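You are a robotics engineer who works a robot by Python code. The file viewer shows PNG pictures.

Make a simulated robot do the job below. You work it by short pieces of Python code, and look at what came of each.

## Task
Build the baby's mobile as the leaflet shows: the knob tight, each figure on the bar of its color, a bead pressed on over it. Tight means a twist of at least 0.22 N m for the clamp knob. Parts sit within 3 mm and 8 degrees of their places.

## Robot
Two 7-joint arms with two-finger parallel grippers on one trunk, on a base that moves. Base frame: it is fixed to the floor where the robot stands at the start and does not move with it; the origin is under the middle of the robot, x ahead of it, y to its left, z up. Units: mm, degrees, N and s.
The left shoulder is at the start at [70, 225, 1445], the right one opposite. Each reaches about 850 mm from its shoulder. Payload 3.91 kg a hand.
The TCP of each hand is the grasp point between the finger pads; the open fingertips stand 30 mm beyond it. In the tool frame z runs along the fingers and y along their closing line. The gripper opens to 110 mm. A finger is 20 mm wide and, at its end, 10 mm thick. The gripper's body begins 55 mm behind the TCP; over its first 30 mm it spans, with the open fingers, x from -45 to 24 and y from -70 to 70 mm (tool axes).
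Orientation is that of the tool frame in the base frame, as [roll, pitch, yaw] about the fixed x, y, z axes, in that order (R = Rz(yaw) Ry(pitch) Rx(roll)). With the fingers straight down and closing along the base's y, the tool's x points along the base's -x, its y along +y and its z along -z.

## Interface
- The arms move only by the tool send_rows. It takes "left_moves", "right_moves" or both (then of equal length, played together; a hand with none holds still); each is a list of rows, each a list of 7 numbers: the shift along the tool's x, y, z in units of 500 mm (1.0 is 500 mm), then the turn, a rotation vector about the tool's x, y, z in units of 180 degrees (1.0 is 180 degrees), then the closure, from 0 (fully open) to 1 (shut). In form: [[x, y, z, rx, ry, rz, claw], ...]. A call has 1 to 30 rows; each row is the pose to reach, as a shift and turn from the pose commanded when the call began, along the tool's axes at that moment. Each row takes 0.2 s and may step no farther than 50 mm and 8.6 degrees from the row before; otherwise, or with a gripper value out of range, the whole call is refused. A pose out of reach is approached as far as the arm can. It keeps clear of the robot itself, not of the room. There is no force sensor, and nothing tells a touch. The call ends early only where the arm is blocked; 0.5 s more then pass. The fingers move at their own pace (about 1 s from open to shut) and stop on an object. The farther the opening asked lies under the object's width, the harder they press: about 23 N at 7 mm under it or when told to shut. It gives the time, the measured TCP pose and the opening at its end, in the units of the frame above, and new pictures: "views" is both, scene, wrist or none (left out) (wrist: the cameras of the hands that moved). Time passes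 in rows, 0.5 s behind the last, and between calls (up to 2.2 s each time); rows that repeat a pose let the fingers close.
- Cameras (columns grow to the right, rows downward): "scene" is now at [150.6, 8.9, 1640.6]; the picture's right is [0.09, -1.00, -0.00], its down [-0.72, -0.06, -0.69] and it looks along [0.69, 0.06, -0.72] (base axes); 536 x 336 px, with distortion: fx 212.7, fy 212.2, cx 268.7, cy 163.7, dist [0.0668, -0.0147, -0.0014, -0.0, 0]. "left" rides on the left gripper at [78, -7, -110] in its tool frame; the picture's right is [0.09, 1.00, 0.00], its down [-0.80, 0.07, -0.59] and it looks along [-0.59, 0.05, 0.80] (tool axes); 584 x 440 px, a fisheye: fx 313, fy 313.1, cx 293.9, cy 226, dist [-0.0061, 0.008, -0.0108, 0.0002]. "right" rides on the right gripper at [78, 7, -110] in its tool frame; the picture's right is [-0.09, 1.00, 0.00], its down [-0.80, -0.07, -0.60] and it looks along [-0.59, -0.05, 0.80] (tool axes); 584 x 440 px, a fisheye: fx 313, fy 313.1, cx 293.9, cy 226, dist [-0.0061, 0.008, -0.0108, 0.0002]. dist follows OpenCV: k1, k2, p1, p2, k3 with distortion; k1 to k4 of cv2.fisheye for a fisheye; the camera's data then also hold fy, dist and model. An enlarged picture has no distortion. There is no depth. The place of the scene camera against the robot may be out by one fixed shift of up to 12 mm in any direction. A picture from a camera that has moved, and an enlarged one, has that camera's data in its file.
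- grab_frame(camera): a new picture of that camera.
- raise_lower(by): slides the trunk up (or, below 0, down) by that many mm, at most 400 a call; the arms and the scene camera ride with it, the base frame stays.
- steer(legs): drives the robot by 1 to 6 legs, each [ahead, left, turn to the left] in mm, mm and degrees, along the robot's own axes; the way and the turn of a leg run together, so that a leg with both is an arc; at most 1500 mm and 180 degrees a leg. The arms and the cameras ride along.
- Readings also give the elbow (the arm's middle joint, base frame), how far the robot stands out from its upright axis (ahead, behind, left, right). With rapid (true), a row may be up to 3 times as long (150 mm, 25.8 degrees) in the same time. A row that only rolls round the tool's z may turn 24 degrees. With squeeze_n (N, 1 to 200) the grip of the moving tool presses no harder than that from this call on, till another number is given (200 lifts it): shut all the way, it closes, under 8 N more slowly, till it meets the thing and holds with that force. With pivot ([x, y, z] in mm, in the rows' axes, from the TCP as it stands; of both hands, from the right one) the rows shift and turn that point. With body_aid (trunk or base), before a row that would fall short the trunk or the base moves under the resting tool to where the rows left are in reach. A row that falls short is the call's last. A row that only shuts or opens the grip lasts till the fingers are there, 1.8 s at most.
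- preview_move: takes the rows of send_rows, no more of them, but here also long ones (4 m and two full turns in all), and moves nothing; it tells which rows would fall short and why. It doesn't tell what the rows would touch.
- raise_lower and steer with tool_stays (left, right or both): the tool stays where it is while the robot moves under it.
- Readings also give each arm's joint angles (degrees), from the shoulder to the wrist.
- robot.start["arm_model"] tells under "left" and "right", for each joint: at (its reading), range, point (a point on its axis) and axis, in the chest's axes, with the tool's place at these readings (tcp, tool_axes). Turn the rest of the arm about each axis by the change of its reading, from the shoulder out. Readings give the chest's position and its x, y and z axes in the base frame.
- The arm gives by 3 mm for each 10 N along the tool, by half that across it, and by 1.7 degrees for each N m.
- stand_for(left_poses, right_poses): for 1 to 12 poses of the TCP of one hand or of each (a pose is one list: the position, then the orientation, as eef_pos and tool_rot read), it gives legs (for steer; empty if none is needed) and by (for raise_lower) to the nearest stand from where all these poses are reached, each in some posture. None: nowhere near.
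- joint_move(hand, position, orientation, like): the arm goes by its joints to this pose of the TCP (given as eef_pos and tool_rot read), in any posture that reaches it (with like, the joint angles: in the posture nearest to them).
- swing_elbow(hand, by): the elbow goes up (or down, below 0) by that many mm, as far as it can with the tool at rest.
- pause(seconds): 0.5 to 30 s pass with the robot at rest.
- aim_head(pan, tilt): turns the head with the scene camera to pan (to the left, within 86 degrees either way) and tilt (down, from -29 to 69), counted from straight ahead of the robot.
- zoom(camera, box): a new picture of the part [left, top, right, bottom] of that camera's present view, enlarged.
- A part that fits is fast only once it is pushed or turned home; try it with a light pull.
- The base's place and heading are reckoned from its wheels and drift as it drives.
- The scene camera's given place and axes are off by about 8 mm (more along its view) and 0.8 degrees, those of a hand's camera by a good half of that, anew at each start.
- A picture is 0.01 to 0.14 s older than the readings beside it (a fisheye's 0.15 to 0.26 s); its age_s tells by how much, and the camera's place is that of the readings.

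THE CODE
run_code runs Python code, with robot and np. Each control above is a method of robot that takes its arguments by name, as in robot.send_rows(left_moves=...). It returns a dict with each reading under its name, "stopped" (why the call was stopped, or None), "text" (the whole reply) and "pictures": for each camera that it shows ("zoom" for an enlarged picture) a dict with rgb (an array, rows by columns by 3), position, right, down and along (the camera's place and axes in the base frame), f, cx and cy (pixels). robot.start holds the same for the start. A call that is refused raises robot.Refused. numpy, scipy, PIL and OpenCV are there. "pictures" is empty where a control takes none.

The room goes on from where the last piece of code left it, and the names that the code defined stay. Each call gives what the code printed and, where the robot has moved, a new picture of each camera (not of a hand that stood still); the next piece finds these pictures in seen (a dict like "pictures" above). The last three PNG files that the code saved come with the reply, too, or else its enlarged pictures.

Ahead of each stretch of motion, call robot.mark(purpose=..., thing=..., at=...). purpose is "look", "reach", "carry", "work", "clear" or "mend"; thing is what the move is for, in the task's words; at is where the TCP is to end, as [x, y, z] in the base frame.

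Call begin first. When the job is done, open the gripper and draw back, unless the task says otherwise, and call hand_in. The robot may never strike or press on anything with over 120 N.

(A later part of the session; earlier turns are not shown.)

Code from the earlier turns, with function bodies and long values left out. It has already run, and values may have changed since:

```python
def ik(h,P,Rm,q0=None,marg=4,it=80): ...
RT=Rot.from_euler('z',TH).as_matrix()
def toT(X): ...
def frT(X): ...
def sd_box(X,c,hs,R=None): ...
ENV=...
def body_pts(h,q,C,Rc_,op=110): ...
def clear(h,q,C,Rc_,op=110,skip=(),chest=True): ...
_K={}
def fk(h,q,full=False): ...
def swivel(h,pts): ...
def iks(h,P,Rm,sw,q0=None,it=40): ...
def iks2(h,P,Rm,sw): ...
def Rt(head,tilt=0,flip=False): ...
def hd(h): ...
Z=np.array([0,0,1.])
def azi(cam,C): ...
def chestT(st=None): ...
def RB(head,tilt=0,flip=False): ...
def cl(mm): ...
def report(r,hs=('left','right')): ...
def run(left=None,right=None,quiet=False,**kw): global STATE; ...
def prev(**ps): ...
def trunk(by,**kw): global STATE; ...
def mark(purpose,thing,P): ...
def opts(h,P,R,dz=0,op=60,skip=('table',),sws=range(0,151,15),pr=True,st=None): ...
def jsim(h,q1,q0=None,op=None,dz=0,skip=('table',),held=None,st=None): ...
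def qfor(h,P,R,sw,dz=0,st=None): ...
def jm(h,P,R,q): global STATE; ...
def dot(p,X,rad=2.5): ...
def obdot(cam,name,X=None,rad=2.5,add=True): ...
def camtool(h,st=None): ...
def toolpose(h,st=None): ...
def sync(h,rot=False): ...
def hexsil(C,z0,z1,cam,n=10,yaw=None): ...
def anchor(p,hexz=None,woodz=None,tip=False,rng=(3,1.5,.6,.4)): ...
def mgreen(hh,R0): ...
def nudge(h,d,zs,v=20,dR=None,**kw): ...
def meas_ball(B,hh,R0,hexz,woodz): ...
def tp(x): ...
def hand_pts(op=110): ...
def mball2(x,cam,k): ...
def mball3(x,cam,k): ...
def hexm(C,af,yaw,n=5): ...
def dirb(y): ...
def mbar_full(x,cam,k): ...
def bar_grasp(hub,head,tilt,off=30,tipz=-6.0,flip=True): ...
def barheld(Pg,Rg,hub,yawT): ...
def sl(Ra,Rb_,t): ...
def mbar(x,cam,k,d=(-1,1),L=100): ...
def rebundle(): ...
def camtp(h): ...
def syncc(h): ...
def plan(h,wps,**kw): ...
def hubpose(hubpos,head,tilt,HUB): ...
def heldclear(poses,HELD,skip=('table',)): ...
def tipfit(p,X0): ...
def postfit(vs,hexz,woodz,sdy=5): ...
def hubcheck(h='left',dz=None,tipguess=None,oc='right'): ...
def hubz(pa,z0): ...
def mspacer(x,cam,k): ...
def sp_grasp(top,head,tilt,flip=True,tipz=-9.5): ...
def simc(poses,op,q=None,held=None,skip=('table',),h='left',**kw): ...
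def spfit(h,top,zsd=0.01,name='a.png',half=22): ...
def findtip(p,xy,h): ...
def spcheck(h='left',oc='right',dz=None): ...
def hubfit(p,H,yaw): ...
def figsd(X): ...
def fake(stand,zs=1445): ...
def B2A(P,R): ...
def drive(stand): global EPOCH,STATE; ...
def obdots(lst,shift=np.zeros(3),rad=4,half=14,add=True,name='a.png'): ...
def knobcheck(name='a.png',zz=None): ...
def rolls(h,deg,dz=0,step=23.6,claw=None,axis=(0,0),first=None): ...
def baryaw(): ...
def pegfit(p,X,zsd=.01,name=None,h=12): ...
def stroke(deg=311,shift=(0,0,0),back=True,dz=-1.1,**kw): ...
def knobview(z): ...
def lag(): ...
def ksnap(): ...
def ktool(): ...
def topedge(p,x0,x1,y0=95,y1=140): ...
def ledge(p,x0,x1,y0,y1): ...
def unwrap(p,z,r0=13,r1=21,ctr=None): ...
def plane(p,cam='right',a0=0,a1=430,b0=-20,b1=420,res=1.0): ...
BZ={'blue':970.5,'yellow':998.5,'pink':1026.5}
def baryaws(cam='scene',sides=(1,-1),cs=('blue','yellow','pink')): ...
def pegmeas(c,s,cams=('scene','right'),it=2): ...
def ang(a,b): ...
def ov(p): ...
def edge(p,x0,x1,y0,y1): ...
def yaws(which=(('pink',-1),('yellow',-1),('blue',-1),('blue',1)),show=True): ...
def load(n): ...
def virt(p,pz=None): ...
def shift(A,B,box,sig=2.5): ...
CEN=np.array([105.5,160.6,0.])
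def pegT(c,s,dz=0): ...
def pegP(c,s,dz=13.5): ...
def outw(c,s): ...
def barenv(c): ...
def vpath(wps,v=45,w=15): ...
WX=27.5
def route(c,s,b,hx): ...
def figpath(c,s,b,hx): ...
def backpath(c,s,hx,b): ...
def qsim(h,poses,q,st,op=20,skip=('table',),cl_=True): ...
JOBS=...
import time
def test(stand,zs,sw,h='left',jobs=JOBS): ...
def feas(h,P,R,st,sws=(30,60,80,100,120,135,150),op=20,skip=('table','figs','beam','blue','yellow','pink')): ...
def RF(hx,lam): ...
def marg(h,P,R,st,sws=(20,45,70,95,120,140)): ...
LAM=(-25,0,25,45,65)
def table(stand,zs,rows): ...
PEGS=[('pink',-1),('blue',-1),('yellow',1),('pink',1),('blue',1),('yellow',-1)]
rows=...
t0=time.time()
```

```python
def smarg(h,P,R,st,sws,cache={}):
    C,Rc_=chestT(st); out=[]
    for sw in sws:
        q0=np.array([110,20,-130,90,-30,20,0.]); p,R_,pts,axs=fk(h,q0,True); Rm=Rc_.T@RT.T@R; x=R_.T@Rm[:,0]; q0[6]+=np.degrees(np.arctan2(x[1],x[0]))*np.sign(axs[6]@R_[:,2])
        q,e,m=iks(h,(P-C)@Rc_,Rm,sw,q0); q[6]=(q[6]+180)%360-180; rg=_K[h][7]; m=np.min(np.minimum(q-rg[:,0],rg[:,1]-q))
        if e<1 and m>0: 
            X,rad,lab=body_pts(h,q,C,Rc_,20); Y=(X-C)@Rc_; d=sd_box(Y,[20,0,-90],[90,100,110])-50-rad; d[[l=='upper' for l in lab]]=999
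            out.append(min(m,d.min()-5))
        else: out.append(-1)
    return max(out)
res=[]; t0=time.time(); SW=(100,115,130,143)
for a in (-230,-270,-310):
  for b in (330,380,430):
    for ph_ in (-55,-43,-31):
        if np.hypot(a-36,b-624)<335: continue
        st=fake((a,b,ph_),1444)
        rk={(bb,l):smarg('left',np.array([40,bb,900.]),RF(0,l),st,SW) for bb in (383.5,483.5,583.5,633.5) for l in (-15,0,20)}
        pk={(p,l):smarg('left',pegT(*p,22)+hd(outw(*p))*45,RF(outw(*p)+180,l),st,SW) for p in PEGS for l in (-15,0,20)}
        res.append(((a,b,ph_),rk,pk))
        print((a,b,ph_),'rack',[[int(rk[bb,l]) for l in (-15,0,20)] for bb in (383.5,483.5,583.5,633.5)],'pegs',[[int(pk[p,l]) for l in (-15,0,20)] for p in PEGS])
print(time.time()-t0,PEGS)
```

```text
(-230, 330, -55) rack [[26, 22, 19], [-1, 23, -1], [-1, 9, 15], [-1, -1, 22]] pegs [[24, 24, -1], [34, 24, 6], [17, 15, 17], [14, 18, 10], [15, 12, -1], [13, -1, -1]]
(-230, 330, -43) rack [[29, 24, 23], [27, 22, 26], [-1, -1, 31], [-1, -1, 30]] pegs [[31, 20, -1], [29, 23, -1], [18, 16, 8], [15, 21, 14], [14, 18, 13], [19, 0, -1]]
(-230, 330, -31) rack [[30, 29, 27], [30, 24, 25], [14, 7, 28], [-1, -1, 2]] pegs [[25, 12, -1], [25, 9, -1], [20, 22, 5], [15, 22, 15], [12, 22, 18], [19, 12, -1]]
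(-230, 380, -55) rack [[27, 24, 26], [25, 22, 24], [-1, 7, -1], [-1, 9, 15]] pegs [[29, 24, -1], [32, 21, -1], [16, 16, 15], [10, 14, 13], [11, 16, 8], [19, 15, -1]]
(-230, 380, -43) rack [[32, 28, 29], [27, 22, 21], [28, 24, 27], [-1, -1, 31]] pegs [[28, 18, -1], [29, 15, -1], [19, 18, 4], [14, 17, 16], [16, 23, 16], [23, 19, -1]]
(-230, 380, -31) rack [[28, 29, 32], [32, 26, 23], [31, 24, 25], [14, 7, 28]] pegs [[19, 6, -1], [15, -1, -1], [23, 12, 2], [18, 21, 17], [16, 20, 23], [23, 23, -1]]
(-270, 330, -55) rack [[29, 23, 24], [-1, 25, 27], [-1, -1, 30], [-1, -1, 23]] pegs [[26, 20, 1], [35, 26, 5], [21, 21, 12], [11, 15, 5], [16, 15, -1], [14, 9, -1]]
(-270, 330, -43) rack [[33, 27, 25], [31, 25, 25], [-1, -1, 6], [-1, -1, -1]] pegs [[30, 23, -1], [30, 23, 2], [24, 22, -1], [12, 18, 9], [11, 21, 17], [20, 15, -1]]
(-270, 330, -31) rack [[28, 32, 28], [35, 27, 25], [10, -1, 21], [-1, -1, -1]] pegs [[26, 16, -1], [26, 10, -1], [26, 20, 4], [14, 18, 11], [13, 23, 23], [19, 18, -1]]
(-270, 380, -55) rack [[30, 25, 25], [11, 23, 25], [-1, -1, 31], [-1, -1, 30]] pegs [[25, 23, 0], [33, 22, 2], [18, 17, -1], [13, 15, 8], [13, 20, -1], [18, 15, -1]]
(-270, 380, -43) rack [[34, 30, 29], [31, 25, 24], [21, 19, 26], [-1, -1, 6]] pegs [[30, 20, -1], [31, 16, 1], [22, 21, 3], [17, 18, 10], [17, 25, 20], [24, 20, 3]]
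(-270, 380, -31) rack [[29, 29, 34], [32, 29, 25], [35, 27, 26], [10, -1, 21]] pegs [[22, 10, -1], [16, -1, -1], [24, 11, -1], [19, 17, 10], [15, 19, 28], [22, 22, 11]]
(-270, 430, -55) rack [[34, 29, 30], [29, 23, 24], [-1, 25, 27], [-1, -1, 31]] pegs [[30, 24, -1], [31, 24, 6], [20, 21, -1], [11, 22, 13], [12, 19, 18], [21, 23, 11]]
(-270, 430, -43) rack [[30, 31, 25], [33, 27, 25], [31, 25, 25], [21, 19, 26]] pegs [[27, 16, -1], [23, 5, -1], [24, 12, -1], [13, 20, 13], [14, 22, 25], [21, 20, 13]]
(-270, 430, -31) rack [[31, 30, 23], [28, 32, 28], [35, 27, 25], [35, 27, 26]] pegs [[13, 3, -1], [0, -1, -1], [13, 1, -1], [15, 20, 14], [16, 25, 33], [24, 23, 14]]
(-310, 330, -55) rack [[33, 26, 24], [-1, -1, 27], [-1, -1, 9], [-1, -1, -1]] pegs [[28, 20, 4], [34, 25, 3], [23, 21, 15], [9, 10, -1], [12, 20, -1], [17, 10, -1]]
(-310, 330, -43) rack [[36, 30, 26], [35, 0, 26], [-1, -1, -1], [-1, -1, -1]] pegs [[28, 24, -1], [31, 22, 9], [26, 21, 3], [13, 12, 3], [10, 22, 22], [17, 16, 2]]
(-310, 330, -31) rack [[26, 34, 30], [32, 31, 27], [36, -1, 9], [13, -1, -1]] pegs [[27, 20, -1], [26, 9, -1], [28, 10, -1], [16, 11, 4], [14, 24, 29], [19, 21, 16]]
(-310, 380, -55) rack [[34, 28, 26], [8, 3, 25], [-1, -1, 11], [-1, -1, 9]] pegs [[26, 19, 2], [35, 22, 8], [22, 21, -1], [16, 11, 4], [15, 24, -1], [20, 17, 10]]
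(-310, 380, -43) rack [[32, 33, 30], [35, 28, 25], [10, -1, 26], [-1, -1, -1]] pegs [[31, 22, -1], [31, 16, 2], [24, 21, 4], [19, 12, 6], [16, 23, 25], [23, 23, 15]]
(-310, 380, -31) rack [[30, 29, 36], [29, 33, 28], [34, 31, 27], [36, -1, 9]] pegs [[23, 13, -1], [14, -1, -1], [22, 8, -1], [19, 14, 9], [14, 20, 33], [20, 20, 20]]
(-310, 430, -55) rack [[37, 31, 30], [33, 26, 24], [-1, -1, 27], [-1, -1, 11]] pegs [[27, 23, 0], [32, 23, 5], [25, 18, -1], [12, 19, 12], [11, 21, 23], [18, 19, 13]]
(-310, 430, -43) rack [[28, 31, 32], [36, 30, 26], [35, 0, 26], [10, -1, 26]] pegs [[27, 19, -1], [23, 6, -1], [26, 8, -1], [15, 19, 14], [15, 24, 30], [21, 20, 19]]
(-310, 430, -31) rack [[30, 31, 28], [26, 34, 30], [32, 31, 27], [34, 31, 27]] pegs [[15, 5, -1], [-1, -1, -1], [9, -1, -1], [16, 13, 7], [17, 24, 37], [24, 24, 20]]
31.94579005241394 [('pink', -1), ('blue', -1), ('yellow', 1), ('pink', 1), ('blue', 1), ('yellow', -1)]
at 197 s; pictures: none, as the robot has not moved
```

```python
def vpath(wps,v=45,w=15,lam=0):
    Ps=np.array([x[0] for x in wps],float); H=np.array([x[1] for x in wps],float); cs=[x[2] for x in wps]
    dur=[max(np.linalg.norm(Ps[i+1]-Ps[i])/(wps[i+1][3] if len(wps[i+1])>3 else v),abs(H[i+1]-H[i])/w,0.3) for i in range(len(wps)-1)]
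    T=np.r_[0,np.cumsum(dur)]; N=int(np.ceil(T[-1]+1)); tt=np.linspace(-.5,T[-1]+.5,N+1)[1:]; ks=np.linspace(-.5,.5,9); out=[]
    for t in tt:
        ts=np.clip(t+ks,0,T[-1]); P=np.array([np.interp(ts,T,Ps[:,j]).mean() for j in range(3)]); h_=np.interp(ts,T,H).mean()
        i=min(np.searchsorted(T,t),len(T)-1); out.append((frT(P),RF(h_,lam),cs[i]))
    out[-1]=(frT(Ps[-1]),RF(H[-1],lam),cs[-1]); return out
FIG=np.array([[27.5,0,10,9],[0,0,12,2],[0,0,35,2],[0,0,55,2],[14,0,55,2]]+[[x,0,z,7] for x in (4,27.5,51) for z in (65,85,103)],float)
VIA={('yellow',-1):[[-25,400,1010]], ('blue',1):[[20,440,1035]], ('pink',1):[[30,480,1050],[170,380,1058],[255,290,1056]],
     ('pink',-1):[[0,330,1120],[-45,200,1160],[-62,110,1110]], ('blue',-1):[[30,320,1150],[70,160,1168],[98,30,1160],[101,-22,1090]], ('yellow',1):[[60,380,1050],[200,350,1050],[300,220,1045],[300,110,1035]]}
def route(c,s,b,hx):
    ph=outw(c,s); zt=BZ[c]+29; A=CEN+hd(ph)*(110+WX+45)+Z*zt
    S=np.array([-14,b-5,1005.])
    pts=[S]+[np.array(x,float) for x in VIA[c,s]]+[A]; L=np.r_[0,np.cumsum([np.linalg.norm(pts[i+1]-pts[i]) for i in range(len(pts)-1)])]
    return [(p,hx*l/L[-1]) for p,l in zip(pts,L)]
def backpath(c,s,hx,b):
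    ph=outw(c,s); Q=pegT(c,s,12)+hd(ph)*WX; G=np.array([40,b,900.]); o=cl(26)
    U=np.r_[Q[:2]+hd(ph)[:2]*6,max(Q[2]+45,1085 if (c,s) not in (('blue',1),('yellow',-1)) else 0)]; E=G+[0,-10,75]
    mid=[] if (c,s) in (('blue',1),('yellow',-1)) else [(np.r_[(U[:2]*0.35+E[:2]*0.65),1088],hx*0.35,o)]
    return vpath([(Q,hx,o),(U,hx,o,35)]+mid+[(E,0,o),(G+Z*40,0,o,35),(G,0,o,25)],w=20)
def hclear(poses,HELD,skip=()):
    w=(999,)
    for k,(P_,R_,c) in enumerate(poses):
        X=toT(HELD[:,:3]@R_.T+P_); w=min([w]+[(round((f(X)-HELD[:,3]).min()),n,k) for n,f in ENV.items() if n not in skip])
    return w
SEQ=[('yellow',1,383.5,-214.8),('blue',-1,433.5,88.6),('pink',-1,483.5,26.6),('yellow',-1,533.5,-34.8),('pink',1,583.5,-153.4),('blue',1,633.5,-91.4)]
def simall(stand,sw=115,SEQ=SEQ,zs=1444):
    st=fake(stand,zs); C,Rc_=chestT(st); print('STAND',stand,sw)
    q,e,m=iks2('left',(np.array([40,SEQ[0][2],900])-C)@Rc_,Rc_.T@RT.T@RF(0,0),sw); print(np.round(q),m)
    for i,(c,s,b,hx) in enumerate(SEQ):
        p=figpath(c,s,b,hx); q,*r=qsim('left',p,q,st,op=4,skip=('table','figs','beam','up1','up2',c)); print(' ',c,s,len(p),'e,m,clear,dq',r,'held',hclear(p[5:-5],FIG,('figs',)),np.round(q),'sw',round(swivel('left',fk('left',q,True)[2])))
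        if i<5:
            p=backpath(c,s,hx,SEQ[i+1][2]); q,*r=qsim('left',p,q,st,op=26,skip=('table','figs','beam','up1','up2',c)); print('      back',len(p),r,np.round(q),'sw',round(swivel('left',fk('left',q,True)[2])))
simall((-268,438,-50)); simall((-268,438,-45))
```

```text
STAND (-268, 438, -50) 115
[  62.   49. -124.  112.  -41.  -35.   12.] 22.849330411013966
  yellow 1 24 e,m,clear,dq [44, 2, (31, 'chest', 'j6'), 13] held (15, 'beam', 0) [  97.   11. -145.   62.  -39.   24. -170.] sw 154
      back 17 [56, 2, (63, 'knob', 'hand'), 11] [ 100.    7. -145.   73.  -39.   18. -170.] sw 157
  blue -1 24 e,m,clear,dq [281, 2, (-120, 'chest', 'j5'), 69] held (5, 'knob', 8) [  85.  -21. -145.  142.  -82.  -29. -170.] sw 177
      back 18 [176, 2, (24, 'pink', 'hand'), 53] [ 112.  -10. -145.   99.  -29.   -6. -170.] sw 174
  pink -1 21 e,m,clear,dq [280, 2, (-120, 'chest', 'j5'), 53] held (3, 'pink', 10) [  83.  -21. -145.  142.  -82.  -28. -170.] sw 176
      back 16 [267, 2, (-72, 'chest', 'j5'), 24] [  90.  -21. -130.  125.  -82.  -52. -170.] sw 163
  yellow -1 15 e,m,clear,dq [284, 2, (-120, 'chest', 'j5'), 25] held (17, 'beam', 0) [  80.  -21. -145.  142.  -82.  -27. -170.] sw 174
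      back 13 [599, 2, (-157, 'chest', 'j6'), 44] [  47.  -21. -101.  142.  -82.  -22. -170.] sw 95
  pink 1 20 e,m,clear,dq [294, 2, (-120, 'chest', 'j5'), 44] held (12, 'beam', 0) [  70.  -21. -145.  142.  -82.  -34. -170.] sw 165
      back 16 [46, 2, (88, 'knob', 'hand'), 57] [  95.  145. -145.  125.  -50.  -26.  -69.] sw 66
  blue 1 17 e,m,clear,dq [68, 2, (229, 'chest', 'fore'), 5] held (4, 'beam', 6) [  99.  145. -145.  120.  -54.  -23.  -70.] sw 65
STAND (-268, 438, -45) 115
[  62.   45. -121.  110.  -45.  -34.   11.] 25.863667043300524
  yellow 1 24 e,m,clear,dq [48, 2, (35, 'chest', 'j6'), 12] held (15, 'beam', 0) [  96.    4. -145.   58.  -38.   26. -170.] sw 159
      back 17 [58, 2, (61, 'knob', 'hand'), 11] [ 100.    1. -145.   69.  -37.   21. -170.] sw 161
  blue -1 24 e,m,clear,dq [299, 2, (-118, 'chest', 'j5'), 73] held (5, 'knob', 8) [  86.  -21. -145.  142.  -82.  -28. -170.] sw 178
      back 18 [174, 2, (36, 'pink', 'hand'), 55] [ 110.  -21. -145.   87.  -36.    5. -170.] sw -179
  pink -1 21 e,m,clear,dq [296, 2, (-120, 'chest', 'j5'), 55] held (3, 'pink', 10) [  84.  -21. -145.  142.  -82.  -28. -170.] sw 177
      back 16 [293, 2, (-79, 'chest', 'j5'), 22] [  89.  -21. -124.  124.  -82.  -50. -170.] sw 157
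  yellow -1 15 e,m,clear,dq [298, 2, (-120, 'chest', 'j5'), 23] held (17, 'beam', 0) [  82.  -21. -145.  142.  -82.  -27. -170.] sw 176
      back 13 [438, 2, (-116, 'chest', 'j5'), 86] [ 168.  -21.  -97.  142.  -20.    9. -170.] sw -150
  pink 1 20 e,m,clear,dq [461, 2, (-165, 'chest', 'j6'), 35] held (12, 'beam', 0) [ 168.  -21.  -87.  142.   -3.   44. -170.] sw -155
      back 16 [0, 2, (88, 'knob', 'hand'), 64] [  56.   85. -145.  118.   -1.  -31.  -40.] sw 118
  blue 1 17 e,m,clear,dq [11, 2, (32, 'knob', 'cam'), 39] held (4, 'beam', 6) [ 63.  45. -97. 105. -69. -25. -79.] sw 104
at 197 s; pictures: none, as the robot has not moved
```

```python
st=fake((-268,438,-50),1444); C,Rc_=chestT(st)
for c,s,b,hx in SEQ:
    print(c,s)
    for sw in (20,60,100,115,130,145):
        P=pegT(c,s,22)+hd(outw(c,s))*45
        q,e,m=iks2('left',(P-C)@Rc_,Rc_.T@RT.T@RF(hx,0),sw)
        if e<1 and m>0: print('    ',sw,np.round(q),round(m))
for b in (383.5,533.5,633.5):
    print(b)
    for sw in (20,60,80,100,115,130):
        q,e,m=iks2('left',(np.array([40,b,900])-C)@Rc_,Rc_.T@RT.T@RF(0,0),sw)
        if e<1 and m>0: print('    ',sw,np.round(q),round(m))
```

```text
yellow 1
     20 [ 42.  -0.  -2.  47. -60. -88.  77.] 23
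     60 [ 55.   7. -29.  33. -79. -62. 104.] 5
     100 [ 67.  11. -68.  33. -79. -26. 121.] 5
     115 [ 72.  11. -86.  36. -76. -10. 128.] 8
     130 [  79.   11. -106.   41.  -70.    6.  138.] 14
     145 [  86.    9. -126.   48.  -58.   21.  151.] 21
blue -1
     20 [ 35. -12. -18.  51. -23. -88.   3.] 11
     60 [ 51.  -7. -31.  31. -65. -68.  48.] 16
     100 [ 61.  -8. -55.  23. -72. -44.  63.] 12
     115 [ 64.  -9. -66.  21. -73. -34.  68.] 11
     130 [ 67. -10. -78.  20. -73. -21.  73.] 11
     145 [  72.  -10. -101.   24.  -71.   -1.   85.] 13
pink -1
     20 [  10.   -9.  -34.   92.   -6. -106.  -62.] 9
     115 [ 72.   5. -93.  80. -82. -16.  61.] 2
     130 [  82.    3. -106.   83.  -72.   -5.   66.] 12
     145 [  92.   -1. -119.   86.  -61.    5.   73.] 22
yellow -1
     20 [ -15.   10.  -33.  120.    1. -102. -132.] 13
     115 [  71.   27. -104.  114.  -75.  -24.   11.] 9
     130 [  85.   22. -119.  116.  -63.  -17.   16.] 21
     145 [  96.   14. -132.  117.  -51.  -11.   22.] 15
pink 1
     100 [  74.   48.  -91.   87.  -76.  -10. -155.] 8
     115 [  89.   45. -115.   89.  -65.   -0. -149.] 19
     130 [ 102.   39. -135.   92.  -52.    8. -141.] 12
blue 1
     20 [ -12.   17.  -24.  114.   60. -102.  106.] 13
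     100 [ 60.  55. -94. 113. -69. -26. -78.] 15
     115 [  81.   51. -120.  115.  -58.  -20.  -72.] 26
     130 [  96.   42. -140.  116.  -46.  -14.  -65.] 7
383.5
     20 [-33.  17.  -5. 112. -42. -73. -76.] 32
     60 [-10.  45. -35. 110. -60. -57. -25.] 24
     80 [ 12.  55. -64. 111. -55. -48. -11.] 29
     100 [  43.   55. -100.  111.  -48.  -40.    3.] 33
     115 [  62.   49. -124.  112.  -41.  -35.   12.] 23
     130 [  75.   40. -142.  113.  -33.  -31.   22.] 5
533.5
     20 [-58.  13.  15. 119. -36. -57. -96.] 8
     60 [-58.  49.  -3. 119. -31. -47. -60.] 8
     80 [-48.  67. -21. 120. -25. -43. -45.] 18
     100 [  4.  79. -81. 120. -18. -40. -30.] 24
     115 [  60.   73. -142.  120.  -11.  -38.  -19.] 5
633.5
     20 [ -65.    2.   31.  115.  -44.  -46. -108.] 1
     115 [-51.  86. -41. 117.   3. -30. -44.] 15
at 197 s; pictures: none, as the robot has not moved
```

```python
SEQ=[('yellow',1,383.5,145.2),('blue',-1,433.5,88.6),('pink',-1,483.5,26.6),('yellow',-1,533.5,-34.8),('pink',1,583.5,-153.4),('blue',1,633.5,-91.4)]
VIA.update({('pink',-1):[[-30,330,1140],[-55,200,1160],[-66,110,1120]], ('blue',-1):[[10,320,1160],[45,170,1178],[85,20,1170],[101,-25,1100]], ('yellow',1):[[60,390,1055],[200,350,1055],[295,220,1050],[295,110,1040]],('blue',1):[[-5,540,1035],[60,430,1030]],('pink',1):[[0,520,1040],[170,390,1058],[255,290,1056]]})
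for st_ in [(-268,438,-50),(-268,438,-44),(-255,420,-48)]: simall(st_,110,SEQ)
```

```text
STAND (-268, 438, -50) 110
[  57.   52. -117.  112.  -43.  -37.    9.] 30.132379100050613
  yellow 1 22 e,m,clear,dq [0, 7, (31, 'chest', 'j6'), 15] held (21, 'beam', 0) [ 71.  14. -87.  44. -75. -11. 133.] sw 110
      back 16 [0, 2, (31, 'knob', 'hand'), 16] [  54.   60. -120.  116.  -35.  -39.    0.] sw 109
  blue -1 25 e,m,clear,dq [6, 2, (22, 'chest', 'j6'), 21] held (8, 'blue', 14) [  75.   -5. -111.   39.  -66.    6.   96.] sw 140
      back 18 [0, 8, (7, 'knob', 'hand'), 15] [  63.   64. -139.  119.  -22.  -39.   -6.] sw 116
  pink -1 21 e,m,clear,dq [17, 2, (6, 'chest', 'j6'), 65] held (4, 'pink', 10) [  83.    5. -109.   84.  -69.   -4.   66.] sw 132
      back 16 [3, 2, (46, 'yellow', 'hand'), 27] [  30.   79. -109.  120.  -15.  -39.  -26.] sw 105
  yellow -1 15 e,m,clear,dq [0, 2, (13, 'chest', 'j6'), 25] held (17, 'beam', 0) [ 65.  29. -98. 110. -78. -27.   5.] sw 109
      back 13 [0, 2, (42, 'chest', 'j6'), 16] [  41.   83. -128.  120.   -3.  -35.  -34.] sw 113
  pink 1 20 e,m,clear,dq [28, 2, (77, 'chest', 'j6'), 31] held (19, 'beam', 0) [  76.   45.  -97.   88.  -73.   -9. -152.] sw 105
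      back 16 [46, 2, (88, 'knob', 'hand'), 51] [  95.  145. -145.  125.  -50.  -26.  -69.] sw 66
  blue 1 17 e,m,clear,dq [68, 2, (229, 'chest', 'fore'), 5] held (10, 'beam', 6) [  99.  145. -145.  120.  -54.  -23.  -70.] sw 65
STAND (-268, 438, -44) 110
[  57.   46. -114.  109.  -48.  -36.    8.] 33.141994780448
  yellow 1 22 e,m,clear,dq [8, 2, (36, 'chest', 'j6'), 38] held (21, 'beam', 0) [ 72. -12. -89.   4. -75.  -5. 114.] sw -161
      back 16 [52, 2, (78, 'knob', 'cam'), 34] [  77.  -18. -145.    4.  -82.   51.  107.] sw -104
  blue -1 25 e,m,clear,dq [182, 2, (-15, 'pink', 'j5'), 59] held (8, 'blue', 14) [ 43.  -1. -86.   4. -82.  -8. -41.] sw -170
      back 18 [0, 2, (7, 'knob', 'hand'), 25] [  59.   61. -129.  117.  -30.  -39.   -7.] sw 113
  pink -1 21 e,m,clear,dq [3, 2, (3, 'chest', 'j6'), 15] held (4, 'pink', 10) [  83.   -3. -110.   78.  -69.   -2.   62.] sw 135
      back 16 [0, 4, (46, 'yellow', 'hand'), 11] [  66.   67. -143.  119.  -18.  -38.  -16.] sw 117
  yellow -1 15 e,m,clear,dq [0, 2, (10, 'chest', 'j6'), 15] held (17, 'beam', 0) [  79.   19. -113.  107.  -67.  -17.    6.] sw 126
      back 13 [0, 2, (46, 'chest', 'j6'), 13] [  62.   77. -145.  119.   -9.  -35.  -29.] sw 116
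  pink 1 20 e,m,clear,dq [18, 2, (57, 'chest', 'j6'), 100] held (19, 'beam', 0) [  68.   36.  -83.   79.  -80.  -16. -159.] sw 98
      back 16 [0, 2, (88, 'knob', 'hand'), 15] [  39.   86. -126.  118.   -4.  -31.  -42.] sw 115
  blue 1 17 e,m,clear,dq [23, 2, (32, 'knob', 'cam'), 65] held (10, 'beam', 6) [ 47.  43. -75. 103. -80. -33. -85.] sw 89
STAND (-255, 420, -48) 110
[  56.   51. -118.  113.  -43.  -39.    8.] 29.204093905213412
  yellow 1 22 e,m,clear,dq [0, 6, (16, 'chest', 'j6'), 14] held (21, 'beam', 0) [ 70.  16. -87.  51. -76. -13. 136.] sw 108
      back 16 [0, 2, (31, 'knob', 'hand'), 15] [  54.   60. -122.  118.  -33.  -41.   -1.] sw 109
  blue -1 25 e,m,clear,dq [14, 2, (12, 'chest', 'j6'), 15] held (8, 'blue', 14) [  74.   -3. -108.   45.  -67.    1.   98.] sw 134
      back 18 [0, 7, (7, 'knob', 'hand'), 15] [  60.   65. -138.  120.  -20.  -41.  -10.] sw 115
  pink -1 21 e,m,clear,dq [24, 2, (-7, 'chest', 'j6'), 72] held (4, 'pink', 10) [  84.    4. -110.   87.  -69.   -5.   68.] sw 133
      back 16 [10, 2, (36, 'chest', 'j6'), 40] [  1.  79. -80. 121. -15. -41. -34.] sw 100
  yellow -1 15 e,m,clear,dq [2, 2, (2, 'chest', 'j6'), 33] held (17, 'beam', 0) [  66.   27. -101.  112.  -78.  -28.    7.] sw 111
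      back 13 [0, 2, (25, 'chest', 'j6'), 17] [  42.   82. -133.  120.   -0.  -35.  -37.] sw 115
  pink 1 20 e,m,clear,dq [32, 2, (78, 'chest', 'j6'), 28] held (19, 'beam', 0) [  82.   90. -145.  142.  -43.  -42.  -37.] sw 98
      back 16 [46, 2, (88, 'knob', 'hand'), 51] [  93.  145. -145.  125.  -49.  -25.  -71.] sw 67
  blue 1 17 e,m,clear,dq [69, 2, (229, 'chest', 'fore'), 5] held (10, 'beam', 6) [  97.  145. -145.  119.  -53.  -23.  -73.] sw 66
at 197 s; pictures: none, as the robot has not moved
```

```python
def trace(h,poses,q,st,every=2):
    C,Rc_=chestT(st); rg=_K[h][7]
    for k,(P,R,c) in enumerate(poses):
        q,e=ik(h,(toT(P)-C)@Rc_,Rc_.T@RT.T@R,q,marg=2,it=25); m=np.minimum(q-rg[:,0],rg[:,1]-q)
        if k%every==0: print('   ',k,np.round(toT(P)),np.round(q),'e',round(e),'m',round(m.min()),'j',m.argmin()+1,'sw',round(swivel(h,fk(h,q,True)[2])),clear(h,q,C,Rc_,20,('table','figs','beam','up1','up2'))[0])
    return q
VIA.update({('pink',-1):[[-25,330,1030],[-78,230,1045],[-82,140,1052]], ('blue',-1):[[-25,330,1015],[-80,230,1020],[-88,110,1020],[-25,5,1015],[50,-32,1003]], ('yellow',1):[[60,385,1035],[200,350,1035],[292,230,1035],[292,120,1030]],('blue',1):[[0,560,1020],[70,440,1020]],('pink',1):[[10,520,1025],[170,400,1045],[255,290,1055]]})
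def route(c,s,b,hx):
    ph=outw(c,s); zt=BZ[c]+29; A=CEN+hd(ph)*(110+WX+42)+Z*zt
    S=np.array([-12,b-8,975.])
    pts=[S]+[np.array(x,float) for x in VIA[c,s]]+[A]; L=np.r_[0,np.cumsum([np.linalg.norm(pts[i+1]-pts[i]) for i in range(len(pts)-1)])]
    return [(p,hx*l/L[-1]) for p,l in zip(pts,L)]
for st_ in [(-268,438,-48),(-285,425,-46)]: simall(st_,115,SEQ)
st=fake((-275,432,-47),1444); C,Rc_=chestT(st)
for c,s,b,hx in (SEQ[4],SEQ[5],SEQ[2]):
    q,e,m=iks2('left',(np.array([40,b,900])-C)@Rc_,Rc_.T@RT.T@RF(0,0),110); print(c,s,np.round(q),e,m); trace('left',figpath(c,s,b,hx),q,st)
```

```text
STAND (-268, 438, -48) 115
[  62.   47. -123.  111.  -43.  -35.   12.] 24.091569466292185
  yellow 1 21 e,m,clear,dq [0, 8, (54, 'chest', 'j6'), 19] held (15, 'beam', 0) [ 72.  10. -90.  40. -74.  -9. 132.] sw 116
      back 16 [0, 2, (31, 'knob', 'hand'), 17] [  56.   58. -121.  116.  -37.  -39.    1.] sw 110
  blue -1 22 e,m,clear,dq [3, 2, (29, 'chest', 'j6'), 34] held (20, 'beam', 0) [ 57.  -7. -51.  28. -71. -49.  61.] sw 87
      back 18 [14, 2, (3, 'chest', 'fore'), 51] [ -50.   -9.   11.  119.   -9.  -69. -138.] sw -8
  pink -1 18 e,m,clear,dq [0, 4, (-16, 'chest', 'j5'), 12] held (17, 'beam', 0) [  13.   -6.  -41.   91.   16. -105.  -79.] sw 25
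      back 16 [45, 2, (-11, 'chest', 'j5'), 72] [ -43.   32.  -29.  130.   82.  -88. -170.] sw 34
  yellow -1 15 e,m,clear,dq [6, 2, (-29, 'chest', 'fore'), 101] held (17, 'beam', 0) [ -15.  -15.   -9.  111.  -65. -108.  -98.] sw -4
      back 13 [0, 2, (-23, 'chest', 'fore'), 15] [ -54.  -11.   32.  118.  -40.  -59. -124.] sw -4
  pink 1 19 e,m,clear,dq [39, 2, (-32, 'chest', 'fore'), 36] held (10, 'beam', 0) [ -16.  -21.   34.  126.  -81. -101. -170.] sw -25
      back 16 [197, 2, (-6, 'chest', 'fore'), 36] [  15.  -21.   15.   90.  -82. -113. -170.] sw -13
  blue 1 16 e,m,clear,dq [5, 2, (14, 'chest', 'fore'), 77] held (7, 'beam', 0) [ 42.  48. -71. 106. -80. -34. -84.] sw 86
STAND (-285, 425, -46) 115
[  63.   49. -123.  110.  -42.  -33.    8.] 23.7840076441491
  yellow 1 21 e,m,clear,dq [14, 2, (58, 'pink', 'hand'), 34] held (15, 'beam', 0) [ 72.  -8. -88.   4. -76.  -5. 112.] sw -164
      back 16 [30, 2, (79, 'knob', 'cam'), 42] [  79.  -13. -127.    4.  -82.   34.  117.] sw -124
  blue -1 22 e,m,clear,dq [184, 2, (16, 'pink', 'j5'), 48] held (20, 'beam', 0) [ 42.   7. -78.   4. -82.  -8. -49.] sw -177
      back 18 [0, 2, (7, 'knob', 'hand'), 26] [  53.   69. -122.  117.  -28.  -37.  -14.] sw 109
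  pink -1 18 e,m,clear,dq [0, 2, (32, 'chest', 'j6'), 15] held (17, 'beam', 0) [ 75.   6. -98.  81. -78. -13.  57.] sw 119
      back 16 [0, 2, (46, 'yellow', 'hand'), 13] [  52.   77. -128.  119.  -18.  -36.  -25.] sw 110
  yellow -1 15 e,m,clear,dq [0, 6, (27, 'chest', 'j6'), 17] held (17, 'beam', 0) [  70.   28. -103.  109.  -74.  -24.    1.] sw 114
      back 13 [0, 5, (56, 'chest', 'j6'), 12] [  48.   84. -130.  118.   -9.  -32.  -35.] sw 113
  pink 1 19 e,m,clear,dq [3, 2, (82, 'knob', 'hand'), 20] held (10, 'beam', 0) [  85.   40. -110.   84.  -67.   -2. -153.] sw 115
      back 16 [0, 2, (88, 'knob', 'hand'), 13] [  56.   88. -145.  116.   -2.  -27.  -42.] sw 118
  blue 1 16 e,m,clear,dq [2, 2, (37, 'knob', 'cam'), 18] held (7, 'beam', 0) [  84.   44. -124.  108.  -55.  -15.  -74.] sw 121
pink 1 [  28.   84. -110.  119.   -9.  -34.  -36.] 0.061734010228554966 25.03349332541262
    0 [ 40. 583. 907.] [  28.   85. -110.  120.   -9.  -34.  -36.] e 0 m 24 j 4 sw 110 (178, 'chest', 'j6')
    2 [ -5. 583. 922.] [  24.   84. -113.  126.   -2.  -41.  -40.] e 0 m 18 j 4 sw 108 (142, 'chest', 'j6')
    4 [ -4. 555. 993.] [  30.   94. -109.  140.  -16.  -45.  -42.] e 0 m 4 j 4 sw 101 (94, 'chest', 'j6')
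    6 [  40.  497. 1029.] [ 47.  90. -99. 142. -52. -38. -42.] e 0 m 2 j 4 sw 97 (88, 'chest', 'j6')
    8 [ 110.  445. 1038.] [ 55.  82. -91. 132. -65. -26. -66.] e 0 m 12 j 4 sw 96 (141, 'chest', 'j6')
    10 [ 178.  390. 1046.] [ 62.  73. -87. 118. -72. -18. -97.] e 0 m 12 j 5 sw 94 (113, 'knob', 'cam')
    12 [ 231.  321. 1052.] [  68.   61.  -86.  101.  -77.  -13. -129.] e 0 m 7 j 5 sw 94 (88, 'pink', 'hand')
    14 [ 262.  246. 1055.] [  73.   47.  -89.   83.  -78.  -10. -159.] e 0 m 6 j 5 sw 98 (51, 'pink', 'hand')
    16 [ 229.  223. 1052.] [  73.   43.  -89.   85.  -78.  -11. -156.] e 0 m 6 j 5 sw 100 (12, 'pink', 'hand')
    18 [ 228.  222. 1038.] [  72.   42.  -89.   83.  -77.  -12. -157.] e 0 m 7 j 5 sw 101 (11, 'pink', 'hand')
blue 1 [-71.  84. -15. 117.  -4. -29. -47.] 0.015177061718523881 -5.206439999457501
    0 [ 40. 634. 907.] [-63.  89. -26. 118.  -1. -29. -44.] e 0 m 3 j 1 sw 115 (208, 'chest', 'j6')
    2 [ -5. 633. 921.] [-64.  87. -32. 123.   7. -35. -49.] e 0 m 2 j 1 sw 114 (172, 'chest', 'j6')
    4 [ -8. 605. 989.] [-62. 106. -37. 138.  13. -40. -46.] e 0 m 4 j 1 sw 128 (124, 'chest', 'j6')
    6 [  16.  532. 1020.] [-29.  96. -38. 142. -32. -41. -46.] e 8 m 2 j 4 sw 105 (91, 'chest', 'j6')
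    8 [  60.  457. 1020.] [-13.  71. -25. 135. -74. -40. -57.] e 0 m 9 j 4 sw 80 (96, 'chest', 'j6')
    10 [  94.  379. 1007.] [ 23.  61. -53. 121. -82. -37. -75.] e 0 m 2 j 5 sw 81 (90, 'blue', 'hand')
    12 [109. 315. 999.] [ 40.  51. -67. 110. -82. -33. -84.] e 0 m 2 j 5 sw 85 (28, 'blue', 'hand')
    14 [109. 298. 987.] [ 42.  48. -70. 106. -80. -34. -85.] e 0 m 4 j 5 sw 86 (11, 'blue', 'hand')
pink -1 [  55.   67. -126.  118.  -27.  -39.  -11.] 0.0025205165273849608 21.073186835247284
    0 [ 40. 483. 907.] [  56.   68. -126.  119.  -28.  -39.  -11.] e 0 m 21 j 3 sw 109 (133, 'chest', 'j6')
    2 [ -5. 483. 922.] [  53.   65. -126.  125.  -28.  -46.   -7.] e 0 m 19 j 4 sw 108 (92, 'chest', 'j6')
    4 [-14. 449. 985.] [  59.   63. -118.  135.  -53.  -47.   18.] e 0 m 9 j 4 sw 105 (37, 'chest', 'j6')
    6 [ -22.  367. 1016.] [  64.   44. -107.  131.  -74.  -37.   48.] e 0 m 10 j 5 sw 109 (26, 'chest', 'j6')
    8 [ -48.  287. 1036.] [  68.   28. -101.  122.  -82.  -28.   64.] e 0 m 2 j 5 sw 112 (54, 'chest', 'j6')
    10 [ -79.  208. 1047.] [  72.   12. -100.  108.  -82.  -21.   71.] e 0 m 2 j 5 sw 118 (76, 'yellow', 'hand')
    12 [ -74.  122. 1053.] [ 74.   2. -97.  88. -81. -15.  66.] e 0 m 3 j 5 sw 120 (54, 'pink', 'hand')
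    14 [ -34.   91. 1055.] [ 76.   3. -97.  80. -80. -12.  60.] e 0 m 4 j 5 sw 120 (29, 'pink', 'hand')
    16 [ -17.   99. 1043.] [ 75.   5. -98.  81. -79. -13.  58.] e 0 m 5 j 5 sw 120 (11, 'pink', 'hand')
at 197 s; pictures: none, as the robot has not moved
```

```python
def route(c,s,b,hx):
    ph=outw(c,s); zt=BZ[c]+29; via=[np.array(x,float) for x in VIA[c,s]]
    Q=CEN+hd(ph)*(110+WX)+Z*zt; d=via[-1]-Q; d[2]=0; d/=np.linalg.norm(d); d=d+hd(ph)*0.9; A=Q+d/np.linalg.norm(d)*38
    S=np.array([-12,b-8,960.])
    pts=[S]+via+[A]; L=np.r_[0,np.cumsum([np.linalg.norm(pts[i+1]-pts[i]) for i in range(len(pts)-1)])]
    return [(p,hx*l/L[-1]) for p,l in zip(pts,L)]
def figpath(c,s,b,hx,lam=0):
    ph=outw(c,s); G=np.array([40,b,900.]); Q=pegT(c,s,12)+hd(ph)*WX; rt=route(c,s,b,hx)
    w=[(G,0,1),(G+Z*14,0,1,14),(G+[-50,0,16],0,1,35)]+[(p,h_,1) for p,h_ in rt]+[(Q+Z*17,hx,1,25),(Q,hx,1,10)]
    return vpath(w,lam=lam)
VIA.update({('pink',-1):[[-25,330,1020],[-75,230,1040],[-72,150,1052]], ('blue',-1):[[-30,330,990],[-80,230,1000],[-88,110,1000],[-25,10,1000],[40,-8,1000]], ('yellow',1):[[60,385,1035],[200,350,1035],[280,240,1030],[280,130,1028]],('blue',1):[[0,560,1005],[70,440,1020]],('pink',1):[[10,520,1015],[170,400,1045],[230,300,1055]],('yellow',-1):[[-22,420,990],[-20,320,1025]]})
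st=fake((-269,256,0.5),1444); C,Rc_=chestT(st)
V0=dict(VIA); VIA['yellow',1]=[[-30,330,990],[-80,230,1000],[-88,110,1000],[-25,10,1005],[100,-35,1020],[190,10,1027]]
for c,s,b,hx in SEQ[:2]:
  for lam in (-12,0,15):
    for sw in (100,120):
        q,e,m=iks2('right',(np.array([40,b,900])-C)@Rc_,Rc_.T@RT.T@RF(0,lam),sw); p=figpath(c,s,b,hx,lam)
        q1,*r=qsim('right',p,q,st,op=4,skip=('table','figs','beam','up1','up2',c)); print('R',c,s,lam,sw,np.round(q),round(m),r,np.round(q1),hclear(p[5:-5],FIG,('figs','beam')))
VIA=V0
for st_ in [(-245,360,-48),(-260,370,-50)]: simall(st_,118,SEQ[:3]+SEQ[3:4]*3)
```

```text
R yellow 1 -12 100 [ 45. -14. -85.  46. -75. -31. -35.] 9 [0, 2, (15, 'chest', 'j6'), 12] [  95.   26. -132.   93.  -52.  -10. -168.] (24, 'blue', 12)
R yellow 1 -12 120 [  54.  -15. -103.   49.  -70.  -13.  -24.] 8 [0, 2, (15, 'chest', 'j6'), 11] [  95.   26. -132.   93.  -52.  -10. -168.] (24, 'blue', 12)
R yellow 1 0 100 [ 45.  -9. -91.  60. -69. -41. -28.] 14 [0, 2, (-5, 'chest', 'j6'), 13] [ 100.   22. -142.   89.  -42.   10. -168.] (8, 'blue', 12)
R yellow 1 0 120 [  55.  -13. -108.   61.  -65.  -25.  -16.] 10 [0, 2, (-5, 'chest', 'j6'), 13] [ 100.   22. -142.   89.  -42.   10. -168.] (8, 'blue', 12)
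R yellow 1 15 100 [ 43.  -7. -97.  69. -60. -56. -26.] 16 [17, 2, (-25, 'chest', 'j6'), 24] [  99.   21. -145.   80.  -37.   30. -170.] (-4, 'blue', 12)
R yellow 1 15 120 [  54.  -12. -112.   69.  -61.  -43.  -10.] 11 [17, 2, (-25, 'chest', 'j6'), 24] [  99.   21. -145.   80.  -37.   30. -170.] (-4, 'blue', 12)
R blue -1 -12 100 [ 42. -26. -73.  27. -70. -42. -49.] -3 [35, 2, (-16, 'chest', 'fore'), 39] [ -29.   10.    5.  124.  -82.  -93. -170.] (48, 'up1', 0)
R blue -1 -12 120 [ 47. -28. -88.  26. -71. -26. -41.] -5 [35, 2, (-17, 'chest', 'fore'), 53] [ -29.   10.    5.  124.  -82.  -93. -170.] (48, 'up1', 0)
R blue -1 0 100 [ 43. -20. -88.  45. -66. -42. -35.] 3 [0, 2, (-7, 'chest', 'j6'), 17] [  80.   52. -119.  108.  -56.  -16. -126.] (29, 'up1', 0)
R blue -1 0 120 [  51.  -23. -104.   45.  -65.  -26.  -22.] 0 [0, 2, (-7, 'chest', 'j6'), 13] [  80.   52. -119.  108.  -56.  -16. -126.] (29, 'up1', 0)
R blue -1 15 100 [ 41. -16. -96.  56. -57. -56. -30.] 7 [0, 2, (-25, 'chest', 'j6'), 23] [  59.   65.  -94.  106.  -52.   -9. -144.] (14, 'up1', 0)
R blue -1 15 120 [  50.  -21. -110.   55.  -61.  -42.  -15.] 2 [0, 2, (-25, 'chest', 'j6'), 26] [  91.   57. -136.  108.  -35.   -2. -133.] (14, 'up1', 0)
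STAND (-245, 360, -48) 118
[  63.   55. -137.  119.  -28.  -41.    4.] 10.23416066693386
  yellow 1 20 e,m,clear,dq [0, 3, (38, 'chest', 'j6'), 10] held (15, 'beam', 0) [  76.   28. -102.   74.  -69.   -6.  149.] sw 114
      back 16 [0, 5, (31, 'knob', 'hand'), 14] [  57.   66. -136.  121.  -17.  -42.  -13.] sw 113
  blue -1 21 e,m,clear,dq [0, 2, (-7, 'chest', 'j6'), 22] held (26, 'beam', 0) [ 65.  12. -90.  66. -75. -20.  98.] sw 108
      back 18 [3, 2, (7, 'knob', 'hand'), 30] [  3.  80. -85. 121. -10. -41. -36.] sw 102
  pink -1 17 e,m,clear,dq [0, 2, (-14, 'chest', 'j6'), 35] held (18, 'beam', 0) [  74.   13. -101.  100.  -78.  -17.   71.] sw 119
      back 16 [34, 2, (21, 'chest', 'j6'), 10] [  68.   56. -103.  142.  -82.  -27.   54.] sw 106
  yellow -1 14 e,m,clear,dq [0, 2, (-12, 'chest', 'j6'), 85] held (19, 'beam', 0) [  63.   34. -103.  123.  -78.  -34.   11.] sw 109
      back 12 [0, 2, (12, 'chest', 'j6'), 20] [  43.   82. -136.  120.    4.  -36.  -38.] sw 117
  yellow -1 14 e,m,clear,dq [0, 2, (-13, 'chest', 'j6'), 33] held (19, 'beam', 0) [  62.   34. -102.  123.  -79.  -34.   11.] sw 108
      back 12 [0, 2, (12, 'chest', 'j6'), 20] [  43.   82. -136.  120.    4.  -36.  -38.] sw 117
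  yellow -1 14 e,m,clear,dq [0, 2, (-13, 'chest', 'j6'), 33] held (19, 'beam', 0) [  62.   34. -102.  123.  -79.  -34.   11.] sw 108
STAND (-260, 370, -50) 118
[  65.   57. -137.  118.  -28.  -39.    4.] 9.906947555396357
  yellow 1 20 e,m,clear,dq [0, 4, (50, 'pink', 'hand'), 10] held (15, 'beam', 0) [  78.   30. -104.   72.  -68.   -4.  148.] sw 115
      back 16 [0, 7, (31, 'knob', 'hand'), 13] [  59.   67. -138.  120.  -18.  -40.  -11.] sw 114
  blue -1 21 e,m,clear,dq [0, 2, (5, 'chest', 'j6'), 19] held (26, 'beam', 0) [ 65.  14. -88.  64. -75. -20.  96.] sw 106
      back 18 [0, 2, (7, 'knob', 'hand'), 17] [  46.   78. -130.  121.   -8.  -39.  -27.] sw 111
  pink -1 17 e,m,clear,dq [0, 2, (0, 'chest', 'j6'), 26] held (18, 'beam', 0) [  74.   16. -100.   99.  -78.  -17.   69.] sw 117
      back 16 [30, 2, (36, 'chest', 'j6'), 10] [ 65.  61. -98. 142. -82. -27.  50.] sw 102
  yellow -1 14 e,m,clear,dq [0, 2, (3, 'chest', 'j6'), 83] held (19, 'beam', 0) [ 60.  38. -99. 122. -79. -34.   8.] sw 106
      back 12 [0, 2, (27, 'chest', 'j6'), 18] [  40.   83. -132.  119.    2.  -34.  -37.] sw 116
  yellow -1 14 e,m,clear,dq [0, 3, (3, 'chest', 'j6'), 28] held (19, 'beam', 0) [  61.   38. -100.  122.  -78.  -34.    8.] sw 106
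      back 12 [0, 2, (27, 'chest', 'j6'), 18] [  40.   83. -132.  119.    2.  -34.  -37.] sw 116
  yellow -1 14 e,m,clear,dq [0, 3, (3, 'chest', 'j6'), 28] held (19, 'beam', 0) [  61.   38. -100.  122.  -78.  -34.    8.] sw 106
at 197 s; pictures: none, as the robot has not moved
```

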